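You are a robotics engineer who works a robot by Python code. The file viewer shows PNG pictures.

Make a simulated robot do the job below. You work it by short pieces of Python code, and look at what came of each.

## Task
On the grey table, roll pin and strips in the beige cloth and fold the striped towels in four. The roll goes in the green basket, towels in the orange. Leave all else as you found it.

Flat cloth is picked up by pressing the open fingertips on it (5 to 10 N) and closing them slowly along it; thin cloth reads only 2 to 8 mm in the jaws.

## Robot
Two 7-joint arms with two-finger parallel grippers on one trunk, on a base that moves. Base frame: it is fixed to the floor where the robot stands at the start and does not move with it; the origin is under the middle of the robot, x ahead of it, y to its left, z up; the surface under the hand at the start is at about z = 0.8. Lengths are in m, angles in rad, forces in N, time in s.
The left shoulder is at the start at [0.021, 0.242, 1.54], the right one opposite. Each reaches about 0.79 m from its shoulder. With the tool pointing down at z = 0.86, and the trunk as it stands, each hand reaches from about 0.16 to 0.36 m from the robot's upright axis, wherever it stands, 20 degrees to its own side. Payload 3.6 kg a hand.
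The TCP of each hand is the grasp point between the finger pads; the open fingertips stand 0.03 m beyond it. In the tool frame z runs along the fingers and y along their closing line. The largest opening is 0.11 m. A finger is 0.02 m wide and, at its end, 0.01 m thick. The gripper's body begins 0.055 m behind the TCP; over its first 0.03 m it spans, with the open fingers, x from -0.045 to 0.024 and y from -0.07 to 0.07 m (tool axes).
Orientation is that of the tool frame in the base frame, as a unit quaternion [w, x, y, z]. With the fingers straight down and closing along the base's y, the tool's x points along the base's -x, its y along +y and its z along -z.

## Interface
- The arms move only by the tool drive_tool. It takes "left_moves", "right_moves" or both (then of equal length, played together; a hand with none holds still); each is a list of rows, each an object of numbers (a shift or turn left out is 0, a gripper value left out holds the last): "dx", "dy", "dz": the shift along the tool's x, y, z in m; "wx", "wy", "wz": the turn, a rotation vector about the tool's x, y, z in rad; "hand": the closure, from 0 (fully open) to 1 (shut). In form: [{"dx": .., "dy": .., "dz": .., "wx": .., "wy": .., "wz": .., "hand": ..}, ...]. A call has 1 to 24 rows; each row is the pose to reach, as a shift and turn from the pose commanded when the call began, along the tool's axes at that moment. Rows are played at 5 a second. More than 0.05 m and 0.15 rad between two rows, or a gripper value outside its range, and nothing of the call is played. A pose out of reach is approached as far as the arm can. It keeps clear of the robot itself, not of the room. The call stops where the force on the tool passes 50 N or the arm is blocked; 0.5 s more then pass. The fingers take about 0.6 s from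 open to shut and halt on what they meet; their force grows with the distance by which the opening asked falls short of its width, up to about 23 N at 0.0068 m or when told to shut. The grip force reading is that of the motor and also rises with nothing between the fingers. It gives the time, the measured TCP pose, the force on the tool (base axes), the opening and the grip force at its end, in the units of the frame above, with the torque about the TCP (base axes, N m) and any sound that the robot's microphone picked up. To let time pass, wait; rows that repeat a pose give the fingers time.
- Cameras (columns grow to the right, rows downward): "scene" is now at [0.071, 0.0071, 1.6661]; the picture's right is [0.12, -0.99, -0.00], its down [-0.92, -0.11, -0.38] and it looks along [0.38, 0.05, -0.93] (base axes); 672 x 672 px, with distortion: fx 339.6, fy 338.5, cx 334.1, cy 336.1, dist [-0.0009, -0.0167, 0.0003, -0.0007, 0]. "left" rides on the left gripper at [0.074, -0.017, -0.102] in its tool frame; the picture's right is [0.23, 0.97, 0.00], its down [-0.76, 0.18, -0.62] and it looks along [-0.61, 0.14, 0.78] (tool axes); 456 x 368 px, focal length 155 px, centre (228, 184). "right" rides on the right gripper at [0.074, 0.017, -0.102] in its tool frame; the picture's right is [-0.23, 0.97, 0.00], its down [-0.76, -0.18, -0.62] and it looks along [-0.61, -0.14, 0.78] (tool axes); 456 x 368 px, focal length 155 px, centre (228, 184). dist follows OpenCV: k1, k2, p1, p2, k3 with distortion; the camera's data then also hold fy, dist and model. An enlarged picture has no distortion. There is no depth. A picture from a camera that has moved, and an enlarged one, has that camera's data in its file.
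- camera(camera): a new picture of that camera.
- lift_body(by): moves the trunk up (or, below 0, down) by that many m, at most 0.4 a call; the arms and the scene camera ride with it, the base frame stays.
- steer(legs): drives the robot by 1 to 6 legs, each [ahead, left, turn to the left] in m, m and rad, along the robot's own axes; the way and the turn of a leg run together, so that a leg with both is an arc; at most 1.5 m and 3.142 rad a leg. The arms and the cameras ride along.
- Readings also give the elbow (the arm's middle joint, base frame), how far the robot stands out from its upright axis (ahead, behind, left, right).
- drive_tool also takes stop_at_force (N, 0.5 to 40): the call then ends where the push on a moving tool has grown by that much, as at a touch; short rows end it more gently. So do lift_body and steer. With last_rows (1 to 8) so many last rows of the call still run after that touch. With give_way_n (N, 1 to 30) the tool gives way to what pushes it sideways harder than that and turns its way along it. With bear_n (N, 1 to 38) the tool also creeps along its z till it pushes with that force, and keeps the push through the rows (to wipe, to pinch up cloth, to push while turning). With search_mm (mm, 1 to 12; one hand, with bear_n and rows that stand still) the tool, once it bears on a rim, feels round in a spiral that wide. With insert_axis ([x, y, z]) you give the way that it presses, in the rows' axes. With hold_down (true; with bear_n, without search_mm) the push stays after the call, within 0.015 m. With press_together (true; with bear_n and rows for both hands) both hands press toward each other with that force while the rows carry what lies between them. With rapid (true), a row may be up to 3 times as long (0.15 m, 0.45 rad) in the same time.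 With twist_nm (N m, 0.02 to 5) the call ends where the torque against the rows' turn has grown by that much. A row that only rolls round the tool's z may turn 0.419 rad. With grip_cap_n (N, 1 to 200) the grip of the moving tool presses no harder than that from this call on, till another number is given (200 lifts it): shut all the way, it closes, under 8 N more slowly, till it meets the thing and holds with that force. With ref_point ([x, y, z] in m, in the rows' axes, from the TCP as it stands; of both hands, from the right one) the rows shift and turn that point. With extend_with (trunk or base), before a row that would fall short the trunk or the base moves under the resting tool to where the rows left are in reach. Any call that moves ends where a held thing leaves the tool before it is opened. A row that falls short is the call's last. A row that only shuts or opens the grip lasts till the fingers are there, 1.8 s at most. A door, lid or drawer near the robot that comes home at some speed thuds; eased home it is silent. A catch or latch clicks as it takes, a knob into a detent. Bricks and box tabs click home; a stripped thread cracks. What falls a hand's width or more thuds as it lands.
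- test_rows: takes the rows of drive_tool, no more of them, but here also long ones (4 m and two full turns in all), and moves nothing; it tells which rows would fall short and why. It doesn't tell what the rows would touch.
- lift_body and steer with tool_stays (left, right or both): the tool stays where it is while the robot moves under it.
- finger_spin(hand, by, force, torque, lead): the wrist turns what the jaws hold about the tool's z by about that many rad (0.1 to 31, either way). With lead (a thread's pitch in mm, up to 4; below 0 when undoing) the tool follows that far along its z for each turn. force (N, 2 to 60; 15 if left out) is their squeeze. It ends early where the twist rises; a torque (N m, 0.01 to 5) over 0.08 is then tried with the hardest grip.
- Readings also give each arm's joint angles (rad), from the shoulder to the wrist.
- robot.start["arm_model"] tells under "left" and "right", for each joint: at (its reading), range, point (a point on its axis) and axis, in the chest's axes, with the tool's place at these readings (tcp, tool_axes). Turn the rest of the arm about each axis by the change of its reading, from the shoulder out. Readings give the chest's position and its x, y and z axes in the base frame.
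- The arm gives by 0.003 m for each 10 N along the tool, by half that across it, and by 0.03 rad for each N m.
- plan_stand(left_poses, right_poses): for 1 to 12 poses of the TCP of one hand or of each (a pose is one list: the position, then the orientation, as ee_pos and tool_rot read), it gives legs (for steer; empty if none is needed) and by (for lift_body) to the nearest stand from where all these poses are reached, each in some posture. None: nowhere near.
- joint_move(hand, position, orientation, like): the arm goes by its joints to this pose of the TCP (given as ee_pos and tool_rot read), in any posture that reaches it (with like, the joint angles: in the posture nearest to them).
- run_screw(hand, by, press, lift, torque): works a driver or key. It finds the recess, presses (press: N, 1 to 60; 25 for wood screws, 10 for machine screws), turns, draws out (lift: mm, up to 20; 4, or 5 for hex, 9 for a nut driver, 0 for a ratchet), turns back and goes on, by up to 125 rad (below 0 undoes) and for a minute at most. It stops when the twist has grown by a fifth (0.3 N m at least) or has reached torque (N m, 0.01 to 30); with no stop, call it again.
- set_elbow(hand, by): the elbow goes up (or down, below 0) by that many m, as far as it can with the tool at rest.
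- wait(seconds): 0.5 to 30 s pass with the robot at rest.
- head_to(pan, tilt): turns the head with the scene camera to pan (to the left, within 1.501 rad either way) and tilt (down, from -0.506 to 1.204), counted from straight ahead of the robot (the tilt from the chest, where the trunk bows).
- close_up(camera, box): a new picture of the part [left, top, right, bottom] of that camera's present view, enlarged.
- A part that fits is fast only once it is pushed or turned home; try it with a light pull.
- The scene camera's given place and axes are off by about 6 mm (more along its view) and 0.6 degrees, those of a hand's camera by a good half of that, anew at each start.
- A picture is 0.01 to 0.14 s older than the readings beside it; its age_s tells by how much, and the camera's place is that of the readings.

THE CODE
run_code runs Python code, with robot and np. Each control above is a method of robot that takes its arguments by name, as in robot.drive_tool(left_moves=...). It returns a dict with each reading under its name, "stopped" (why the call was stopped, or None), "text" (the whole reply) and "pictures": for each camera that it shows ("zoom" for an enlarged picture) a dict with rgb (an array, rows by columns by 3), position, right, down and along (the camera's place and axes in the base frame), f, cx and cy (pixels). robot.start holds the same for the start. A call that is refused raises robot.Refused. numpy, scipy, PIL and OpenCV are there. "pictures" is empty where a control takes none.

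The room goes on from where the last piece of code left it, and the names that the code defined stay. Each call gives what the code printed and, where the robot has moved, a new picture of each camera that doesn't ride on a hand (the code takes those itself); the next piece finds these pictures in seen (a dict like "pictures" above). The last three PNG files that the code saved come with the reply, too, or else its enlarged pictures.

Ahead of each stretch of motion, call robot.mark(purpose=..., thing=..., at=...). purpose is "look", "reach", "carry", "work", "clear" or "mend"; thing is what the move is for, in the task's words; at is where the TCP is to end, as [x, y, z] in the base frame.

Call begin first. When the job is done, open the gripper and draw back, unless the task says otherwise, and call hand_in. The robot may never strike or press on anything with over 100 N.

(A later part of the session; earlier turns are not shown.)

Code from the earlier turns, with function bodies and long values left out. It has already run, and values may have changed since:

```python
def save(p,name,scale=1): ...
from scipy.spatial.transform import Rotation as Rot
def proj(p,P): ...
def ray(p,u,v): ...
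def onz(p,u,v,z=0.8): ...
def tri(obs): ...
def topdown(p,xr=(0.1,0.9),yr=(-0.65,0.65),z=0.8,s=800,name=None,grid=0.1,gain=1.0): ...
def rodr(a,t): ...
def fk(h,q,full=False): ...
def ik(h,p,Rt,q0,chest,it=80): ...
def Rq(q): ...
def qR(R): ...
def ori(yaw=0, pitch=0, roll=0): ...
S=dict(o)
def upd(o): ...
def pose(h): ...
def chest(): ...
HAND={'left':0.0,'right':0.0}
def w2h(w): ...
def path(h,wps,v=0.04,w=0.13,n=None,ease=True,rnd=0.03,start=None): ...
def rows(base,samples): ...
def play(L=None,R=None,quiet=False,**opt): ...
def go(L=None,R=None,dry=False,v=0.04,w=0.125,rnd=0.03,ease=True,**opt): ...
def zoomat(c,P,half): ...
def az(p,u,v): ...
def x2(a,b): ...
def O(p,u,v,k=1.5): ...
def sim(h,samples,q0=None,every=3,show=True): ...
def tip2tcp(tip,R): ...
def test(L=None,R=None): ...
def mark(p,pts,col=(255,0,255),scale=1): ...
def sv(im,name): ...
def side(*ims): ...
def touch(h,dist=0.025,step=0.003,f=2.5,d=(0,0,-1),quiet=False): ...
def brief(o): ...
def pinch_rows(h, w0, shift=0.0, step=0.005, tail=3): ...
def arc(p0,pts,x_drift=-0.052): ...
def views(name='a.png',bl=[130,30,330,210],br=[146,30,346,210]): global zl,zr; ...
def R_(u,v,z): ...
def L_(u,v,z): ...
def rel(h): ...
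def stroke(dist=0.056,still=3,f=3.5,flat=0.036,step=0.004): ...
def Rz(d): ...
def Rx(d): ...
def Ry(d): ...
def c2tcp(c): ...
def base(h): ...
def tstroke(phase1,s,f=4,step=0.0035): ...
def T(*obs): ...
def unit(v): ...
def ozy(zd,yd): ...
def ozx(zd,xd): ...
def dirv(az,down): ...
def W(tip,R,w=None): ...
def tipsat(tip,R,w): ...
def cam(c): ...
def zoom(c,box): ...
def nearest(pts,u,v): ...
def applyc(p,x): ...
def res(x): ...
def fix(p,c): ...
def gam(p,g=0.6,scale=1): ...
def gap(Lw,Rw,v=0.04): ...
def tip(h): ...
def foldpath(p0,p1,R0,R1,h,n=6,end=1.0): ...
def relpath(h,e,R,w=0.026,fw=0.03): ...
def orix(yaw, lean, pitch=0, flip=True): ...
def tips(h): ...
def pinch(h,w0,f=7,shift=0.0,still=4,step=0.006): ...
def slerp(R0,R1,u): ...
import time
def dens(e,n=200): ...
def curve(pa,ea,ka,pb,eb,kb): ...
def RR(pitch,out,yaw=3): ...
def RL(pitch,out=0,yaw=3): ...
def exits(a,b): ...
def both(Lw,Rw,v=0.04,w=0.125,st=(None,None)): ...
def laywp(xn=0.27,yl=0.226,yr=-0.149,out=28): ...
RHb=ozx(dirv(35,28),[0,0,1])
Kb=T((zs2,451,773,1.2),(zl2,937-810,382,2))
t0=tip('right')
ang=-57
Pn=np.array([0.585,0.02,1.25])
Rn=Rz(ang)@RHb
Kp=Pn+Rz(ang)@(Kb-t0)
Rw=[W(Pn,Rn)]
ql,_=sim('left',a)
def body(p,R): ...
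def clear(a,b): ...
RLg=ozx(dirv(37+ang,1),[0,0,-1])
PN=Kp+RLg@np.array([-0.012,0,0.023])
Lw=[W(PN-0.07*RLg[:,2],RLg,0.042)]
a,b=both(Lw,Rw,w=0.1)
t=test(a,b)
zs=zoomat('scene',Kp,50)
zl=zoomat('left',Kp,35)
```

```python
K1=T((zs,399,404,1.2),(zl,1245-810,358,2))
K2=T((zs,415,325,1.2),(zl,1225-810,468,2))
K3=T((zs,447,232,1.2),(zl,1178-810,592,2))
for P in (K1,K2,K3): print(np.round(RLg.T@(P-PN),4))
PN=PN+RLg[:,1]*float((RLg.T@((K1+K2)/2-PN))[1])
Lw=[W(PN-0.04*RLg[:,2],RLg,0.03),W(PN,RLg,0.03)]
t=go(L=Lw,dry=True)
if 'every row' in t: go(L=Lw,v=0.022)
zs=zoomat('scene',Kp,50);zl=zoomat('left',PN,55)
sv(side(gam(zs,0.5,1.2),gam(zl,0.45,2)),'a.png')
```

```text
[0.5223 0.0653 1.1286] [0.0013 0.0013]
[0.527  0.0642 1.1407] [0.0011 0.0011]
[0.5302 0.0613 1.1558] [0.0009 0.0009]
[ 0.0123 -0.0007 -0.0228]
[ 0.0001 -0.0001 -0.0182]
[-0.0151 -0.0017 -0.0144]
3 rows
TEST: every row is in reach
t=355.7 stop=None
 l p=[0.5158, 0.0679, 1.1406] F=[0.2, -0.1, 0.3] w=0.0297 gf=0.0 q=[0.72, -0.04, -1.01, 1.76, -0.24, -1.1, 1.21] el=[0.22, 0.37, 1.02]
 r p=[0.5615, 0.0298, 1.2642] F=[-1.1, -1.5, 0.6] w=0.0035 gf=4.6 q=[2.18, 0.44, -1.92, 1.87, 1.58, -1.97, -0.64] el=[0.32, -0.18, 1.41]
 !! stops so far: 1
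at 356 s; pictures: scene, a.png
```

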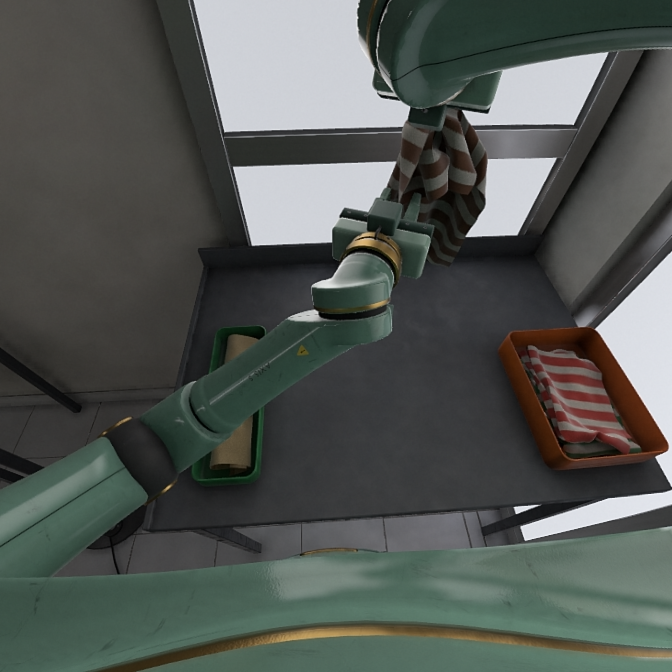

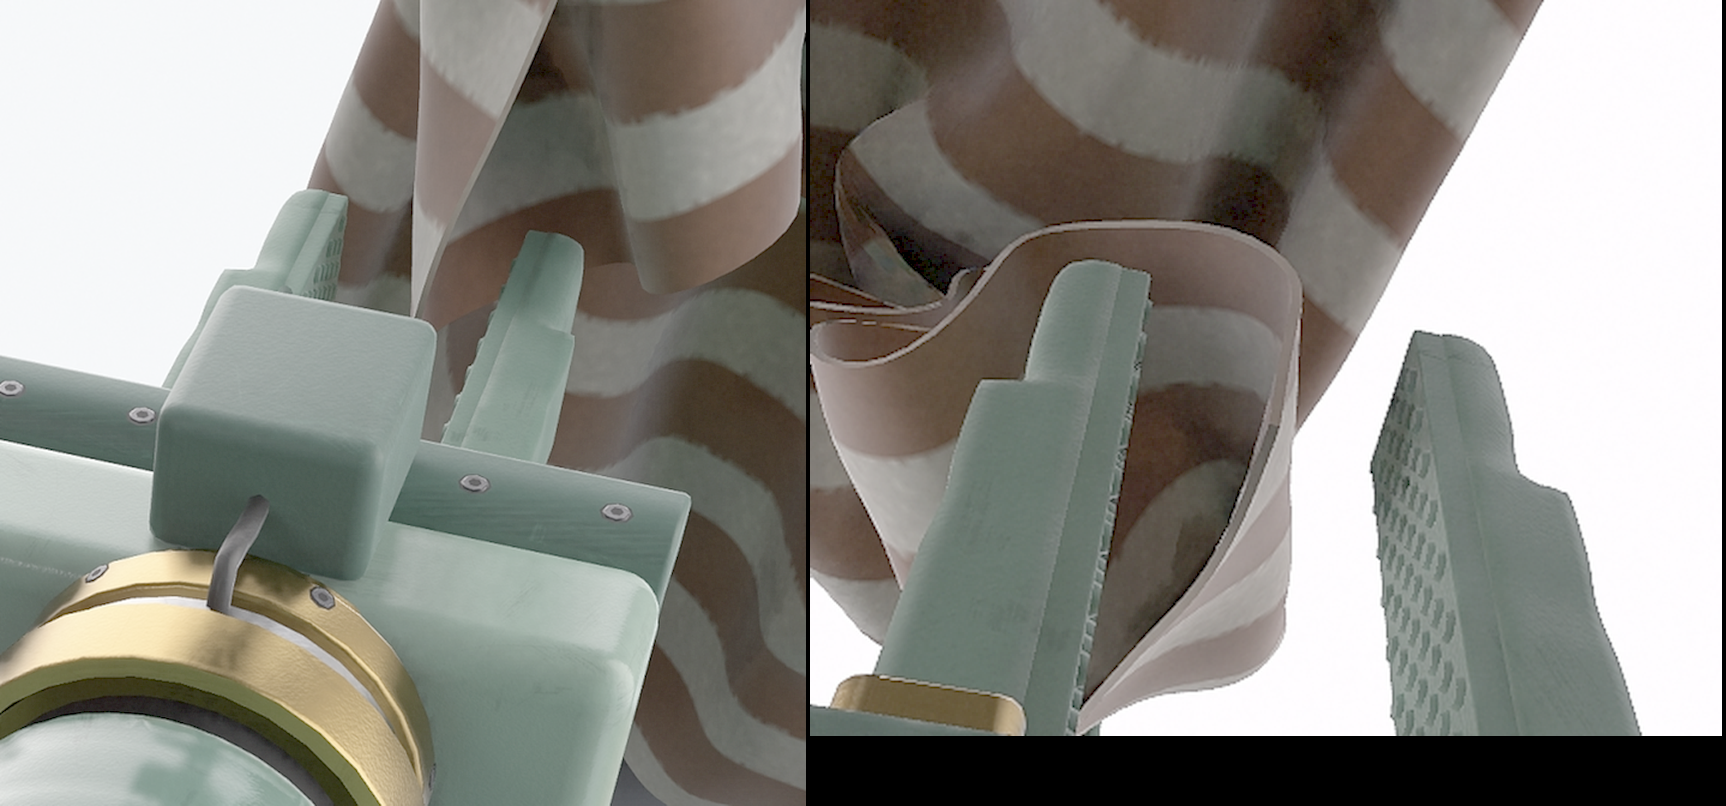

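```python
p,R=pose('left')
robot.mark(purpose='reach',thing='brown striped towel (corner)',at=p.tolist())
play(L=pinch_rows('left',0.03,step=0.011,tail=2),grip_cap_n=200)
LH=ozx(dirv(-35,25),[0,1,0.35])
Rr1=ozx(dirv(30,25),[0,-0.3,1])
Lw=[W([0.535,0.075,1.18],slerp(RLg,LH,0.3)),W([0.53,0.085,1.245],slerp(RLg,LH,0.75))]
Rw=[W([0.585,-0.015,1.245],slerp(Rn,Rr1,0.65)),W([0.565,-0.03,1.235],Rr1)]
a,b=both(Lw,Rw);t=test(a,b);print(clear(a,b));print(gap(Lw,Rw))
ql,_=sim('left',a);qr,_=sim('right',b)
RRw=ozx(dirv(55,15),[0,0,-1]);Rr2=ozx(dirv(42,22),[0,-1,0])
b1=path('right',[W([0.563,-0.032,1.234],Rr1,0.035)],n=2,start=b[-1]);a1=path('left',[W([0.53,0.085,1.25],slerp(RLg,LH,0.8))],n=2,start=a[-1])
a2,b2=both([W([0.53,0.085,1.27],LH)],[W([0.48,-0.11,1.15],Rr2,0.04),W([0.44,-0.06,0.97],RRw,0.042)],st=(a1[-1],b1[-1]))
print(clear(a2,b2));sim('left',a1+a2,ql,every=8);sim('right',b1+b2,qr);
```

```text
t=362.7 stop=None
 l p=[0.5154, 0.0681, 1.1402] F=[0.3, 0.0, 0.3] w=0.0022 gf=6.7 q=[0.71, -0.04, -1.01, 1.76, -0.24, -1.1, 1.2] el=[0.22, 0.37, 1.02]
 r p=[0.5613, 0.0296, 1.2643] F=[-1.3, -1.3, 0.6] w=0.0035 gf=5.2 q=[2.18, 0.44, -1.92, 1.87, 1.58, -1.97, -0.64] el=[0.32, -0.18, 1.41]
 !! stops so far: 1
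TEST: every row is in reach
[0.048 0.042 0.039 0.036 0.038 0.04  0.045 0.052 0.06  0.067 0.077 0.084
 0.086]
[0.121 0.117 0.114 0.113 0.113 0.112 0.112 0.112 0.113 0.115 0.118 0.121]
l 0 [0.515 0.071 1.146] el [0.23 0.38 1.03] q [ 0.74 -0.02 -1.03  1.78 -0.19 -1.11  1.15] err 0.0003
l 3 [0.51  0.084 1.172] el [0.26 0.42 1.06] q [ 0.91  0.11 -1.09  1.89  0.08 -1.19  0.88] err 0.0000
l 6 [0.508 0.093 1.201] el [0.29 0.45 1.12] q [ 1.12  0.21 -1.15  1.95  0.36 -1.24  0.62] err 0.0000
l 9 [0.507 0.098 1.232] el [0.31 0.47 1.18] q [ 1.34  0.28 -1.22  1.95  0.64 -1.26  0.36] err 0.0000
l 12 [0.507 0.102 1.254] el [0.32 0.48 1.23] q [ 1.5   0.31 -1.26  1.94  0.84 -1.27  0.15] err 0.0001
r 0 [0.561 0.026 1.264] el [ 0.32 -0.19  1.4 ] q [ 2.17  0.49 -1.91  1.9   1.54 -1.93 -0.69] err 0.0000
r 3 [0.56  0.006 1.262] el [ 0.3  -0.25  1.37] q [ 2.12  0.69 -1.83  2.02  1.33 -1.68 -0.93] err 0.0000
r 6 [ 0.559 -0.013  1.26 ] el [ 0.27 -0.3   1.35] q [ 2.06  0.89 -1.77  2.09  1.19 -1.36 -1.22] err 0.0000
r 9 [ 0.551 -0.031  1.254] el [ 0.24 -0.34  1.32] q [ 2.01  1.07 -1.74  2.12  1.15 -1.02 -1.53] err 0.0000
r 12 [ 0.541 -0.044  1.248] el [ 0.21 -0.36  1.31] q [ 1.99  1.18 -1.75  2.11  1.22 -0.77 -1.82] err 0.0000
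[0.09  0.092 0.096 0.102 0.108 0.115 0.123 0.132 0.141 0.15  0.16  0.171
 0.182 0.191 0.198 0.204 0.212 0.222 0.233 0.246 0.256 0.265 0.272 0.276
 0.28  0.283]
l 0 [0.507 0.102 1.257] el [0.32 0.48 1.24] q [ 1.53  0.31 -1.27  1.93  0.87 -1.27  0.11] err 0.0001
l 8 [0.507 0.101 1.266] el [0.32 0.48 1.26] q [ 1.6   0.31 -1.3   1.91  0.97 -1.27 -0.01] err 0.0000
l 16 [0.507 0.101 1.273] el [0.32 0.48 1.28] q [ 1.67  0.3  -1.32  1.88  1.05 -1.28 -0.12] err 0.0000
l 24 [0.508 0.101 1.281] el [0.32 0.48 1.29] q [ 1.72  0.29 -1.34  1.86  1.13 -1.29 -0.24] err 0.0000
l 27 [0.508 0.101 1.283] el [0.32 0.48 1.3 ] q [ 1.73  0.29 -1.35  1.85  1.15 -1.29 -0.26] err 0.0000
r 0 [ 0.54  -0.045  1.247] el [ 0.21 -0.36  1.31] q [ 1.99  1.18 -1.75  2.12  1.22 -0.77 -1.82] err 0.0000
r 3 [ 0.532 -0.053  1.239] el [ 0.2  -0.36  1.3 ] q [ 1.97  1.23 -1.75  2.14  1.25 -0.75 -1.74] err 0.0001
r 6 [ 0.515 -0.071  1.22 ] el [ 0.17 -0.38  1.29] q [ 1.93  1.33 -1.75  2.17  1.32 -0.67 -1.57] err 0.0000
r 9 [ 0.496 -0.09   1.201] el [ 0.14 -0.39  1.28] q [ 1.89  1.43 -1.77  2.2   1.41 -0.57 -1.44] err 0.0000
r 12 [ 0.478 -0.109  1.181] el [ 0.11 -0.4   1.27] q [ 1.85  1.54 -1.8   2.22  1.56 -0.46 -1.36] err 0.0000
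r 15 [ 0.46  -0.126  1.159] el [ 0.09 -0.4   1.26] q [ 1.8   1.63 -1.84  2.22  1.77 -0.34 -1.38] err 0.0000
r 18 [ 0.449 -0.116  1.109] el [ 0.1  -0.4   1.26] q [ 1.74  1.59 -1.97  2.19  2.17 -0.2  -1.61] err 0.0001
r 21 [ 0.439 -0.103  1.056] el [ 0.1  -0.39  1.23] q [ 0.25  1.49 -0.64  2.12  2.84 -0.19 -2.09] err 0.0001
r 24 [ 0.429 -0.091  1.006] el [ 0.1  -0.38  1.17] q [ 0.05  1.3  -0.51  2.02  2.84 -0.3  -1.88] err 0.0000
r 27 [ 0.423 -0.084  0.978] el [ 0.09 -0.37  1.14] q [ 0.01  1.2  -0.49  1.95  2.84 -0.37 -1.77] err 0.0001
at 363 s; pictures: scene
```

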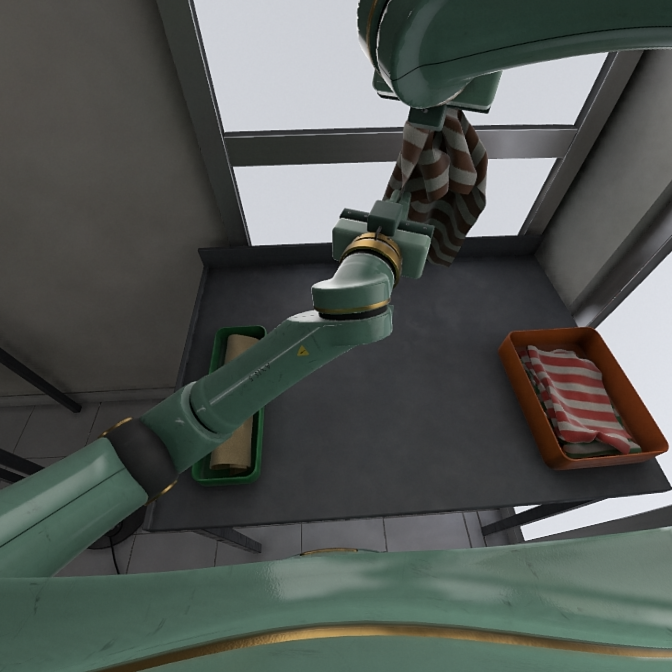

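```python
for az1,az2 in ((15,30),(10,40),(20,20)):
    RRw=ozx(dirv(az2,15),[0,0,-1]);Rr2=ozx(dirv(az1,25),[0,-1,0])
    a2,b2=both([W([0.53,0.085,1.27],LH)],[W([0.50,-0.11,1.15],Rr2,0.04),W([0.44,-0.04,0.97],RRw,0.042)],st=(a1[-1],b1[-1]))
    print(az1,az2,len(b2));sim('right',b1+b2,qr,every=4)
print(w2h(0),HAND)
```

```text
15 30 27
r 0 [ 0.54  -0.045  1.247] el [ 0.21 -0.36  1.31] q [ 1.99  1.18 -1.75  2.12  1.22 -0.77 -1.82] err 0.0000
r 4 [ 0.529 -0.057  1.233] el [ 0.2  -0.37  1.3 ] q [ 1.92  1.25 -1.72  2.19  1.09 -0.78 -1.5 ] err 0.0000
r 8 [ 0.508 -0.08   1.207] el [ 0.17 -0.38  1.28] q [ 1.8   1.35 -1.68  2.3   0.89 -0.84 -0.89] err 0.0000
r 12 [ 0.487 -0.102  1.18 ] el [ 0.15 -0.39  1.27] q [ 1.69  1.43 -1.66  2.39  0.76 -0.91 -0.32] err 0.0000
r 16 [ 0.467 -0.11   1.141] el [ 0.13 -0.39  1.26] q [ 1.58  1.48 -1.68  2.44  0.6  -0.89  0.22] err 0.0000
r 20 [ 0.447 -0.088  1.078] el [ 0.14 -0.39  1.24] q [ 1.36  1.45 -1.74  2.41  0.11 -0.74  0.92] err 0.0000
r 24 [ 0.427 -0.067  1.015] el [ 0.15 -0.38  1.21] q [ 1.06  1.36 -1.73  2.32 -0.47 -0.74  1.76] err 0.0000
r 28 [ 0.415 -0.054  0.978] el [ 0.16 -0.37  1.18] q [ 0.88  1.27 -1.69  2.22 -0.74 -0.81  2.23] err 0.0003
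10 40 27
r 0 [ 0.54  -0.045  1.247] el [ 0.21 -0.36  1.31] q [ 1.99  1.18 -1.75  2.12  1.22 -0.77 -1.82] err 0.0000
r 4 [ 0.529 -0.057  1.233] el [ 0.2  -0.37  1.3 ] q [ 1.92  1.25 -1.72  2.2   1.06 -0.8  -1.47] err 0.0000
r 8 [ 0.508 -0.079  1.207] el [ 0.18 -0.38  1.28] q [ 1.78  1.33 -1.67  2.32  0.83 -0.91 -0.81] err 0.0000
r 12 [ 0.487 -0.1    1.18 ] el [ 0.16 -0.38  1.27] q [ 1.68  1.39 -1.64  2.41  0.73 -1.04 -0.22] err 0.0000
r 16 [ 0.467 -0.108  1.141] el [ 0.14 -0.39  1.26] q [ 1.57  1.45 -1.66  2.45  0.65 -1.02  0.26] err 0.0000
r 20 [ 0.448 -0.089  1.078] el [ 0.13 -0.39  1.24] q [ 1.37  1.46 -1.72  2.4   0.26 -0.69  0.75] err 0.0000
r 24 [ 0.429 -0.07   1.015] el [ 0.14 -0.38  1.22] q [ 1.02  1.4  -1.63  2.26 -0.55 -0.47  1.69] err 0.0001
r 28 [ 0.418 -0.059  0.978] el [ 0.14 -0.38  1.19] q [ 0.78  1.32 -1.52  2.14 -1.12 -0.5   2.4 ] err 0.0000
20 20 27
r 0 [ 0.54  -0.045  1.247] el [ 0.21 -0.36  1.31] q [ 1.99  1.18 -1.75  2.12  1.22 -0.77 -1.82] err 0.0000
r 4 [ 0.529 -0.058  1.233] el [ 0.2  -0.37  1.3 ] q [ 1.93  1.25 -1.73  2.18  1.12 -0.77 -1.53] err 0.0000
r 8 [ 0.508 -0.081  1.206] el [ 0.17 -0.38  1.28] q [ 1.81  1.36 -1.69  2.28  0.95 -0.78 -0.96] err 0.0000
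r 12 [ 0.487 -0.105  1.179] el [ 0.14 -0.39  1.27] q [ 1.71  1.46 -1.67  2.36  0.82 -0.79 -0.43] err 0.0003
r 16 [ 0.466 -0.11   1.139] el [ 0.12 -0.39  1.26] q [ 1.59  1.51 -1.72  2.41  0.55 -0.76  0.2 ] err 0.0000
r 20 [ 0.446 -0.087  1.076] el [ 0.14 -0.39  1.24] q [ 1.34  1.43 -1.78  2.42 -0.02 -0.82  1.09] err 0.0000
r 24 [ 0.425 -0.064  1.015] el [ 0.16 -0.37  1.2 ] q [ 1.06  1.29 -1.78  2.35 -0.37 -1.02  1.84] err 0.0000
r 28 [ 0.413 -0.05   0.978] el [ 0.17 -0.36  1.16] q [ 0.9   1.19 -1.75  2.28 -0.5  -1.15  2.22] err 0.0001
1.0 {'left': 1.0, 'right': 1.0}
at 363 s; pictures: none, as the robot has not moved
```

```python
Lw=[W([0.54,0.075,1.18],slerp(RLg,LH,0.3)),W([0.54,0.085,1.245],slerp(RLg,LH,0.75))]
Rw=[W([0.588,-0.015,1.245],slerp(Rn,Rr1,0.65)),W([0.575,-0.03,1.235],Rr1)]
a,b=both(Lw,Rw);t=test(a,b);print(clear(a,b).min(),gap(Lw,Rw).max())
robot.mark(purpose='work',thing='brown striped towel',at=Lw[-1][0].tolist())
if 'every row' in t:
    o=play(a,b,grip_cap_n=200);print(o['text'][:1500])
    if not o['stopped'] and S['left_grip_width']>0.001:
        RRw=ozx(dirv(28,15),[0,0,-1]);Rr2=ozx(dirv(17,25),[0,-1,0])
        b1=path('right',[W([0.573,-0.032,1.234],Rr1,0.035)],n=3);a1=path('left',[W([0.54,0.085,1.25],slerp(RLg,LH,0.8))],n=3)
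        a2,b2=both([W([0.55,0.085,1.27],LH)],[W([0.53,-0.11,1.15],Rr2,0.04),W([0.46,-0.06,0.97],RRw,0.042)],w=0.14,st=(a1[-1],b1[-1]))
        robot.mark(purpose='clear',thing='brown striped towel',at=b2[-1][0].tolist())
        play(a1+a2,b1+b2)
time.sleep(2.5)
zs=zoomat('scene',[0.55,0.07,1.03],110);r=cam('right')
sv(side(gam(zs,0.6,1.2),gam(r,0.6,2)),'a.png')
```

```text
TEST: every row is in reach
0.035 0.121
t=365.8 stop=None
 l p=[0.5172, 0.0998, 1.2542] F=[1.5, -4.9, -0.7] w=0.0022 gf=6.5 q=[1.52, 0.3, -1.28, 1.89, 0.85, -1.23, 0.13] el=[0.32, 0.48, 1.23]
 r p=[0.5508, -0.0419, 1.2491] F=[-3.1, 2.9, 1.3] w=0.0041 gf=5.9 q=[1.97, 1.16, -1.73, 2.08, 1.23, -0.76, -1.83] el=[0.22, -0.35, 1.31]
 !! stops so far: 1
clock: 365.8
left_ee_pos: [0.5172, 0.0998, 1.2542]
left_tool_rot: [0.563, 0.647, 0.481, 0.18]
left_wrist_force: [1.5, -4.9, -0.7]
left_moment: [0.06, 0.04, -0.03]
left_grip_width: 0.0022
left_finger_force: 6.5
left_joint angles: [1.525, 0.3, -1.279, 1.894, 0.852, -1.229, 0.127]
left_elbow: [0.3211, 0.4801, 1.234]
right_ee_pos: [0.5508, -0.0419, 1.2491]
right_tool_rot: [-0.217, 0.837, 0.094, 0.494]
right_wrist_force: [-3.1, 2.9, 1.3]
right_moment: [0.2, -0.04, 0.11]
right_grip_width: 0.0041
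right_finger_force: 5.9
right_joint angles: [1.97, 1.157, -1.728, 2.079, 1.227, -0.764, -1.834]
right_elbow: [0.2181, -0.3511, 1.308]
left joints allow a turn about the tool's z of: [4.887, -3.142]
right joints allow a turn about the tool's z of: [4.887, -1.222]
trunk travel left (down, up): [-0.381, 0.382]
robot x, y, heading: [-0.0085, 0.1503, 0.065]
stands out: [0.58, 0.29, 0.37, 0.58]
chest position: [0.0184, 0.152, 1.2672]
chest axes: [[0.9941, 0.0663, -0.0854], [-0.0666, 0.9978, 0.0002], [0.0852, 0.0055, 0.9964]]
head pan, tilt: [-0.061, 0.951]
stops so far: 1
t=372.3 stop=None
 l p=[0.5273, 0.1009, 1.2825] F=[0.1, -0.2, 0.2] w=0.0022 gf=6.2 q=[1.74, 0.29, -1.36, 1.78, 1.14, -1.22, -0.32] el=[0.32, 0.48, 1.3]
 r p=[0.4354, -0.0746, 0.9784] F=[-2.2, -2.4, 0.8] w=0.0410 gf=0.0 q=[0.79, 1.29, -1.54, 2.17, -0.76, -0.74, 2.23] el=[0.15, -0.37, 1.18]
 !! stops so far: 1
at 372 s; pictures: scene, a.png
```

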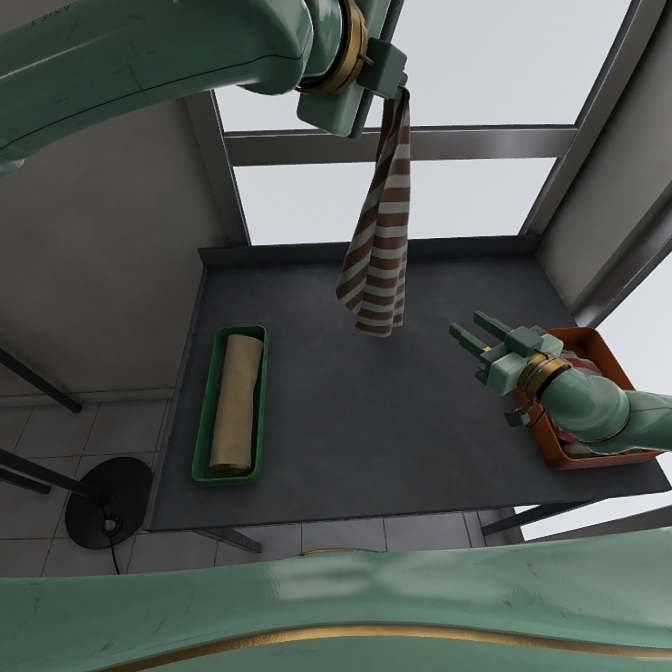

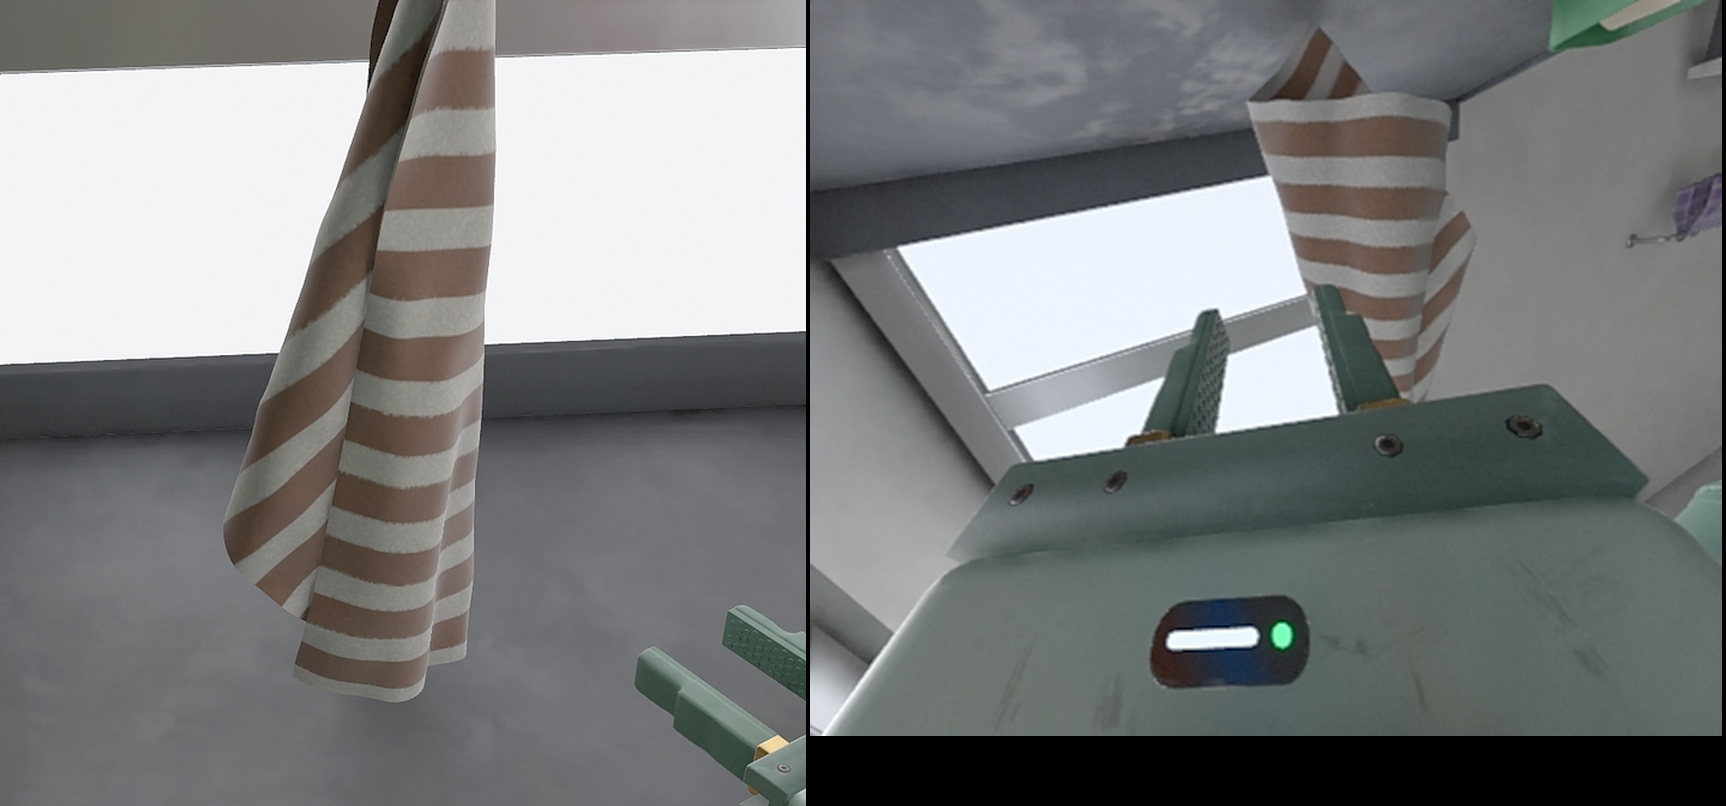

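```python
time.sleep(2.5)
zs=zoom('scene',[325,255,425,355]);zr=zoom('right',[205,5,345,118])
sv(side(gam(zs,0.55,1.2),gam(zr,0.55,2)),'a.png')
def hangaz(R,al=30):
    d=-R[:,0]*np.cos(np.radians(al))+R[:,2]*np.sin(np.radians(al));g=np.array([0,0,-1.]);ax=np.cross(d,g);an=np.arctan2(np.linalg.norm(ax),d@g)
    n=Rot.from_rotvec(unit(ax)*an).as_matrix()@R[:,1];return np.degrees(np.arctan2(n[1],n[0])),np.degrees(an)
print(hangaz(pose('left')[1]))
for name,R in (('RL45',RL(45)),('RL30 y20',RL(30,0,20)),('RL30 y35',RL(30,0,35)),('RL15 y30',RL(15,0,30)),('RL45 y30',RL(45,0,30)),('spin',RL(35,0,5)@Rz(30)),('spin-',RL(35,0,5)@Rz(-30))):
    print(name,np.round(hangaz(R)),np.round(R[:,0],2),np.round(R[:,2],2))
```

```text
(np.float64(-79.38152105135717), np.float64(73.88904271976016))
RL45 [-24.  69.] [-0.05  1.   -0.  ] [ 0.71  0.04 -0.71]
RL30 y20 [ 2. 64.] [-0.34  0.94 -0.  ] [ 0.47  0.17 -0.87]
RL30 y35 [17. 64.] [-0.57  0.82 -0.  ] [ 0.41  0.29 -0.87]
RL15 y30 [21. 61.] [-0.5   0.87 -0.  ] [ 0.22  0.13 -0.97]
RL45 y30 [ 3. 69.] [-0.5   0.87 -0.  ] [ 0.61  0.35 -0.71]
spin [-41.  49.] [0.33 0.9  0.29] [ 0.57  0.05 -0.82]
spin- [15. 81.] [-0.48  0.83 -0.29] [ 0.57  0.05 -0.82]
at 372 s; pictures: a.png
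```

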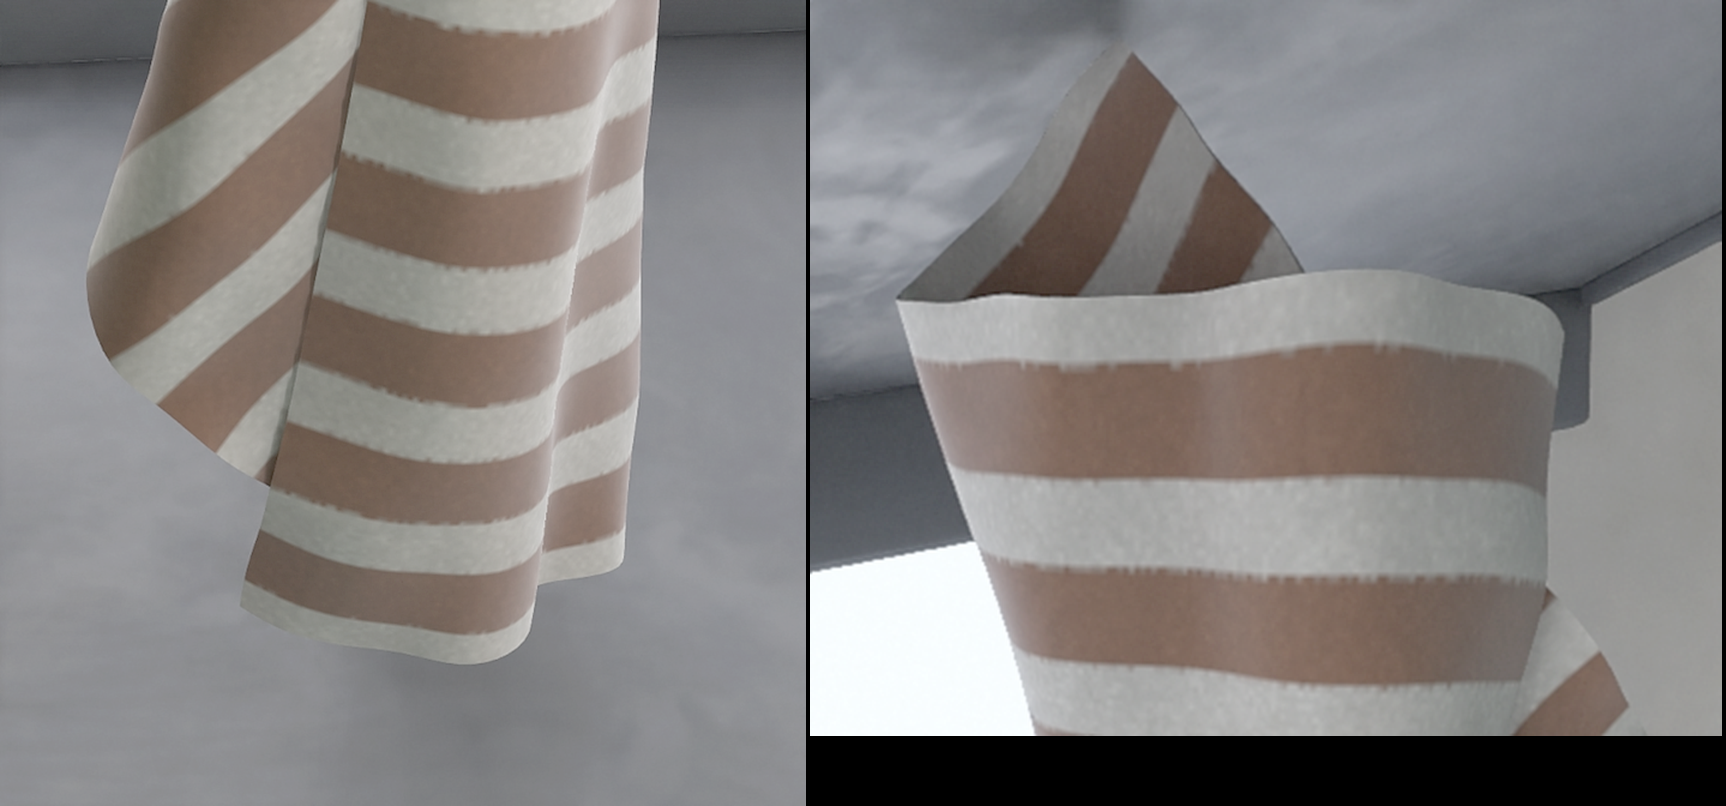

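```python
C=curve(zs,np.array([(530,632),(505,657),(465,664),(420,657),(360,648),(310,637),(270,622),(240,604)],float),1.2,zr,np.array([(480,285),(530,271),(580,269),(640,283),(700,293),(735,305),(752,330),(745,350)],float),2)
for z in (0.875,0.885,0.895): print(np.round(onz(zs,240/1.2,604/1.2,z),3))
print(tip('left'))
for pit,yaw,P in ((20,50,[0.52,0.10,1.26]),(25,55,[0.52,0.12,1.26]),(30,60,[0.54,0.14,1.26]),(15,45,[0.50,0.10,1.26]),(20,65,[0.52,0.14,1.26])):
    R=RL(pit,0,yaw);print(pit,yaw,np.round(hangaz(R)));a=path('left',[W(P,R)]);test(a[:24],None);sim('left',a,every=50)
```

```text
[0.5   0.043 0.878] 0.002 0
[0.495 0.049 0.877] 0.0 22
[0.492 0.059 0.878] 0.0 58
[0.493 0.069 0.879] 0.0 84
[0.494 0.084 0.881] 0.0 119
[0.488 0.097 0.894] 0.0 199
[0.494 0.106 0.892] 0.0 194
[0.509 0.112 0.878] 0.0 143
[0.512 0.112 0.875]
[0.504 0.113 0.885]
[0.497 0.113 0.895]
[0.5495 0.0852 1.2699]
20 50 [38. 62.]
TEST: left hand would fall short: row 15, 16 (row 15: joint 2 at its end (1 is at the shoulder); short by 0.001 m and 0.052 rad; the last pose is in reach with the trunk moved by 0.15 m; with extend_with the robot looks for a place from which the rows are in reach)
l 0 [0.527 0.101 1.283] el [0.32 0.47 1.3 ] q [ 1.76  0.26 -1.37  1.77  1.17 -1.29 -0.24] err 0.0000
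l 15 [0.513 0.092 1.288] el [0.29 0.29 1.38] q [ 2.04 -0.32 -1.43  0.67  2.37 -2.43  1.15] err 0.0309
25 55 [40. 63.]
TEST: left hand would fall short: row 16 (row 16: joint 2 at its end (1 is at the shoulder); short by 0.001 m and 0.052 rad; the last pose is in reach with the trunk moved by 0.05 m; with extend_with the robot looks for a place from which the rows are in reach)
l 0 [0.527 0.101 1.283] el [0.32 0.47 1.3 ] q [ 1.76  0.27 -1.37  1.77  1.16 -1.29 -0.23] err 0.0000
l 15 [0.513 0.11  1.287] el [0.29 0.27 1.38] q [ 2.06 -0.36 -1.49  0.66  2.43 -2.53  1.27] err 0.0118
30 60 [42. 64.]
TEST: left hand would fall short: row 15, 16 (row 15: joint 2 at its end (1 is at the shoulder); short by 0.001 m and 0.07 rad; no clear posture reaches the last pose from here; it does with the base 0.1 m ahead and 0.0 to the left; it does with the tool turned by [-0.105, -0.192, -0.14] rad about the base axes; with extend_with the robot looks for a place from which the rows are in reach)
l 0 [0.528 0.102 1.283] el [0.32 0.47 1.3 ] q [ 1.76  0.27 -1.37  1.77  1.16 -1.29 -0.23] err 0.0000
l 15 [0.533 0.127 1.286] el [0.29 0.28 1.39] q [ 2.11 -0.33 -1.71  0.65  2.45 -2.38  1.21] err 0.0314
15 45 [36. 61.]
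TEST: every row is in reach
l 0 [0.526 0.101 1.283] el [0.32 0.47 1.3 ] q [ 1.76  0.26 -1.37  1.77  1.18 -1.29 -0.24] err 0.0000
l 14 [0.495 0.095 1.289] el [0.28 0.27 1.39] q [ 2.14 -0.36 -1.62  0.63  2.61 -2.33  0.97] err 0.0000
20 65 [53. 62.]
TEST: every row is in reach
l 0 [0.527 0.102 1.283] el [0.32 0.47 1.3 ] q [ 1.76  0.27 -1.36  1.77  1.16 -1.28 -0.24] err 0.0000
l 17 [0.516 0.131 1.288] el [0.29 0.28 1.38] q [ 2.08 -0.35 -1.57  0.57  2.6  -2.55  1.37] err 0.0085
at 372 s; pictures: scene
```

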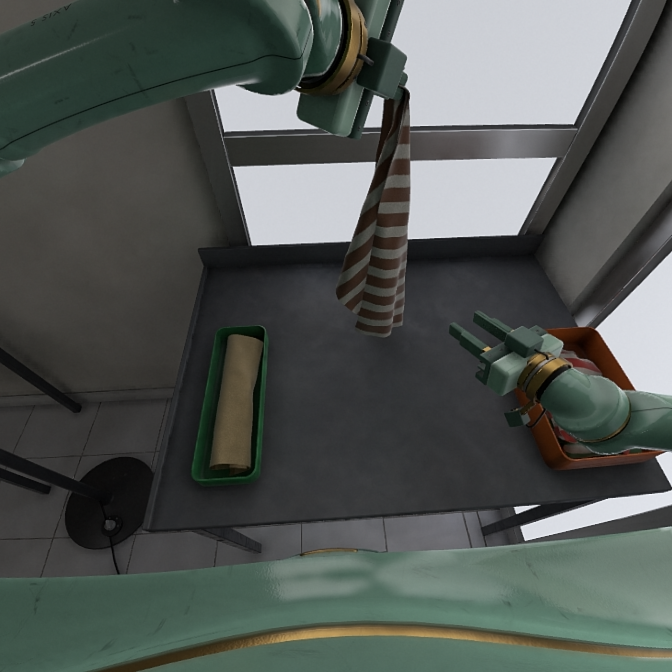

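```python
for pit,yaw,P in ((12,65,[0.48,0.13,1.27]),(15,70,[0.48,0.14,1.27]),(8,60,[0.47,0.12,1.27])):
    R=RL(pit,0,yaw);print(pit,yaw,np.round(hangaz(R)));a=path('left',[W(P,R)],w=0.11);test(a[:24],None);sim('left',a,every=6)
RRg=ozx(dirv(35,20),[0,0,-1])
b=path('right',[W([0.41,0.0,0.93],RRg),W([0.48,0.07,0.89],RRg)]);test(None,b);sim('right',b,every=2);
```

```text
12 65 [58. 61.]
TEST: every row is in reach
l 0 [0.526 0.102 1.283] el [0.32 0.47 1.3 ] q [ 1.75  0.27 -1.36  1.77  1.16 -1.27 -0.25] err 0.0000
l 6 [0.511 0.109 1.288] el [0.32 0.42 1.35] q [ 1.93  0.1  -1.41  1.63  1.57 -1.77  0.44] err 0.0000
l 12 [0.495 0.116 1.293] el [0.3  0.36 1.4 ] q [ 2.11 -0.07 -1.53  1.28  2.13 -2.05  0.93] err 0.0000
l 18 [0.48  0.123 1.298] el [0.28 0.31 1.42] q [ 2.21 -0.23 -1.7   0.85  2.74 -2.29  1.29] err 0.0000
l 20 [0.477 0.124 1.299] el [0.29 0.31 1.41] q [ 2.17 -0.25 -1.65  0.77  2.81 -2.42  1.42] err 0.0000
15 70 [61. 61.]
TEST: every row is in reach
l 0 [0.526 0.102 1.283] el [0.32 0.47 1.3 ] q [ 1.75  0.27 -1.36  1.78  1.16 -1.27 -0.25] err 0.0000
l 6 [0.512 0.111 1.288] el [0.32 0.42 1.35] q [ 1.92  0.11 -1.41  1.66  1.53 -1.79  0.45] err 0.0000
l 12 [0.497 0.12  1.293] el [0.3  0.37 1.4 ] q [ 2.11 -0.06 -1.53  1.33  2.08 -2.07  0.97] err 0.0000
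l 18 [0.482 0.13  1.298] el [0.28 0.32 1.42] q [ 2.22 -0.22 -1.72  0.9   2.69 -2.29  1.34] err 0.0000
l 21 [0.477 0.133 1.299] el [0.28 0.31 1.41] q [ 2.18 -0.26 -1.67  0.77  2.84 -2.49  1.55] err 0.0002
8 60 [55. 60.]
TEST: every row is in reach
l 0 [0.526 0.101 1.283] el [0.32 0.47 1.3 ] q [ 1.76  0.27 -1.36  1.77  1.17 -1.27 -0.26] err 0.0000
l 6 [0.508 0.106 1.288] el [0.32 0.42 1.36] q [ 1.93  0.11 -1.41  1.63  1.59 -1.75  0.4 ] err 0.0000
l 12 [0.489 0.111 1.294] el [0.3  0.37 1.4 ] q [ 2.11 -0.05 -1.52  1.3   2.16 -2.01  0.86] err 0.0000
l 18 [0.471 0.116 1.299] el [0.28 0.32 1.42] q [ 2.21 -0.19 -1.67  0.9   2.74 -2.23  1.21] err 0.0000
l 20 [0.468 0.116 1.3  ] el [0.29 0.32 1.41] q [ 2.18 -0.21 -1.63  0.83  2.81 -2.35  1.34] err 0.0000
TEST: every row is in reach
r 0 [ 0.419 -0.055  0.966] el [ 0.15 -0.37  1.17] q [ 0.78  1.25 -1.57  2.19 -0.73 -0.75  2.17] err 0.0000
r 2 [ 0.399 -0.007  0.935] el [ 0.17 -0.35  1.14] q [ 0.77  1.13 -1.63  2.17 -0.64 -0.77  2.03] err 0.0000
r 4 [0.442 0.039 0.909] el [ 0.21 -0.31  1.11] q [ 0.82  0.91 -1.62  1.97 -0.55 -0.76  1.98] err 0.0000
r 5 [0.457 0.054 0.9  ] el [ 0.22 -0.29  1.1 ] q [ 0.83  0.84 -1.62  1.9  -0.53 -0.75  1.98] err 0.0000
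at 372 s; pictures: scene
```

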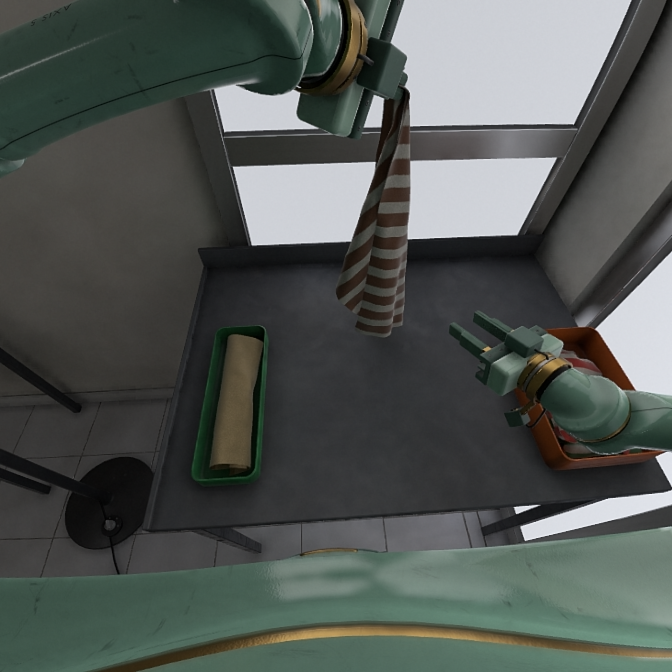

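```python
LH2=RL(13,0,60);RRg=ozx(dirv(35,18),[0,0,-1])
Lw=[W([0.478,0.133,1.272],LH2)];Rw=[W([0.415,-0.01,0.94],RRg,0.04)]
a,b=both(Lw,Rw,w=0.105);t=test(a[:24],b[:24]);print(len(a))
robot.mark(purpose='reach',thing='brown striped towel (second corner)',at=Rw[-1][0].tolist())
if 'every row' in t: play(a,b)
time.sleep(2.5)
zs=zoomat('scene',[0.48,0.10,0.95],70);r=cam('right')
sv(side(gam(zs,0.6,1.2),gam(r,0.6,2)),'a.png')
```

```text
TEST: every row is in reach
21
t=377.0 stop=None
 l p=[0.475, 0.127, 1.3015] F=[0.1, -0.3, 0.0] w=0.0022 gf=6.3 q=[2.24, -0.23, -1.75, 0.84, 2.83, -2.3, 1.27] el=[0.28, 0.31, 1.43]
 r p=[0.3915, -0.027, 0.949] F=[-2.1, -2.3, 0.4] w=0.0410 gf=0.0 q=[0.73, 1.21, -1.59, 2.21, -0.75, -0.74, 2.1] el=[0.15, -0.36, 1.16]
 !! stops so far: 1
at 378 s; pictures: scene, a.png
```

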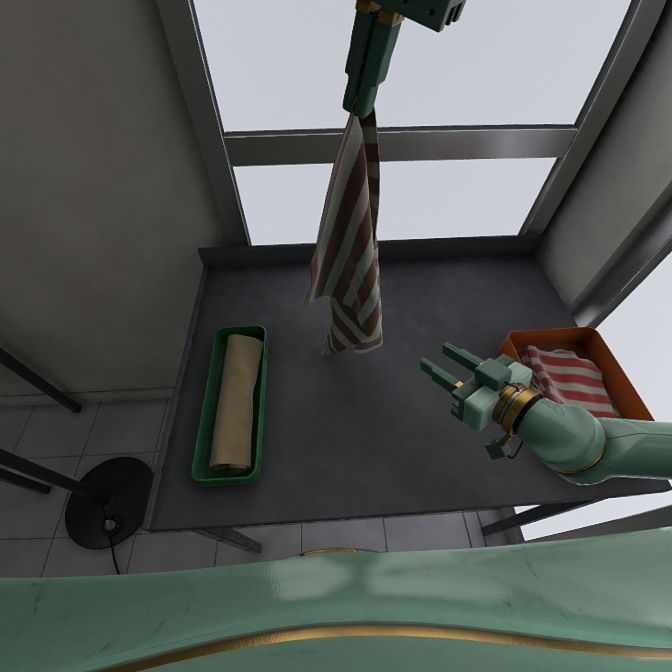

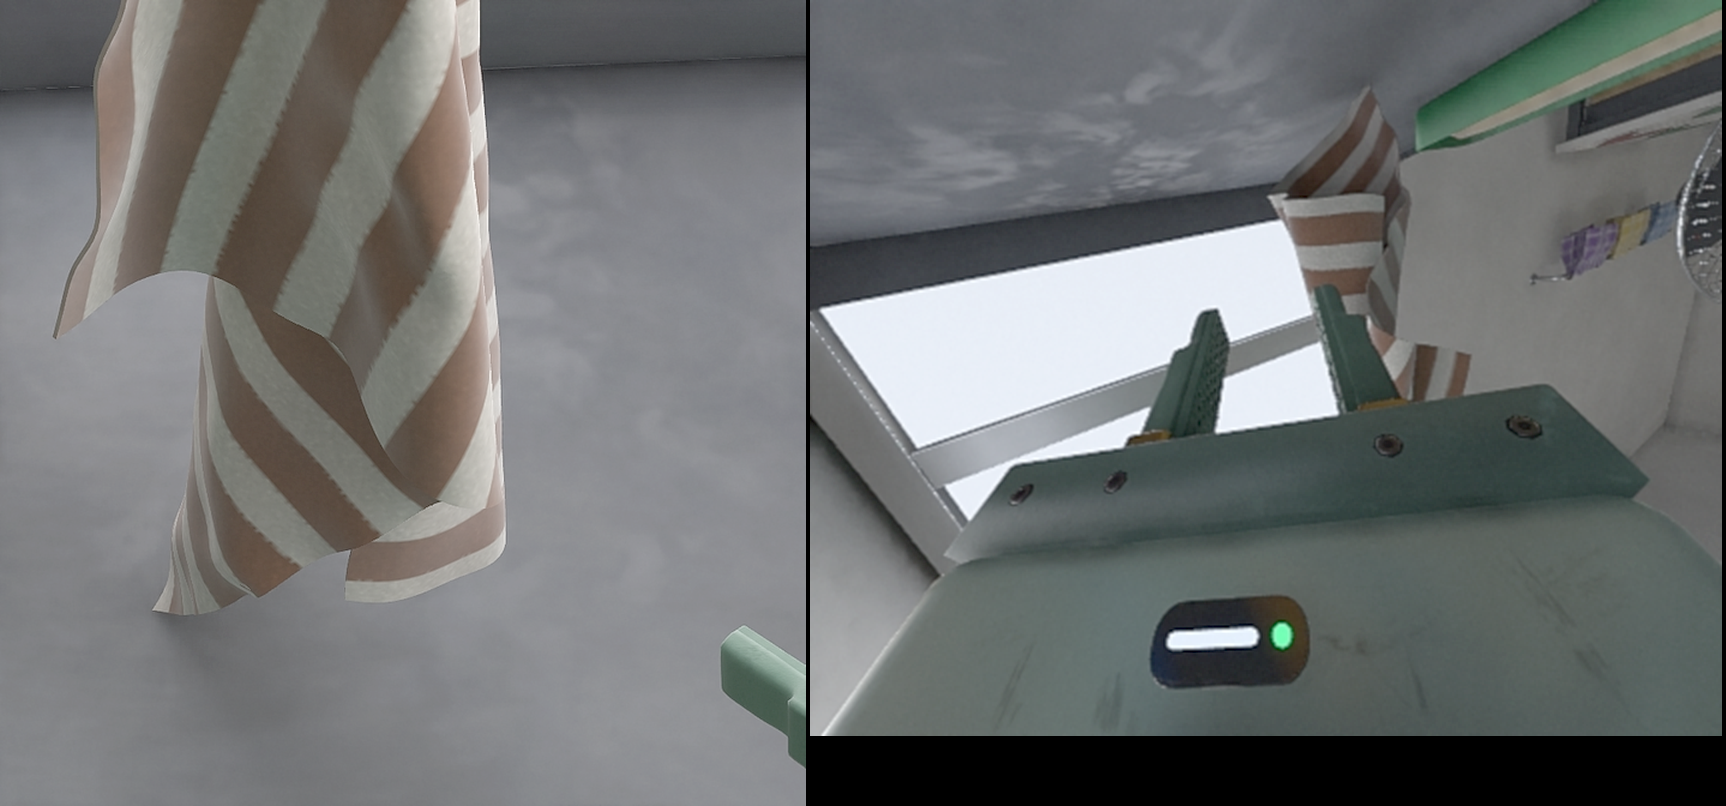

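```python
time.sleep(2.5)
zs=zoom('scene',[310,280,400,370]);zr=zoom('right',[205,35,335,140])
sv(side(gam(zs,0.55,1.2),gam(zr,0.55,2)),'a.png')
zs2=zoom('scene',[280,90,460,310]);zr2=zoom('right',[225,110,355,215])
sv(side(gam(zs2,0.55,1.2),gam(zr2,0.55,2)),'b.png')
```

```text
at 378 s; pictures: a.png, b.png
```

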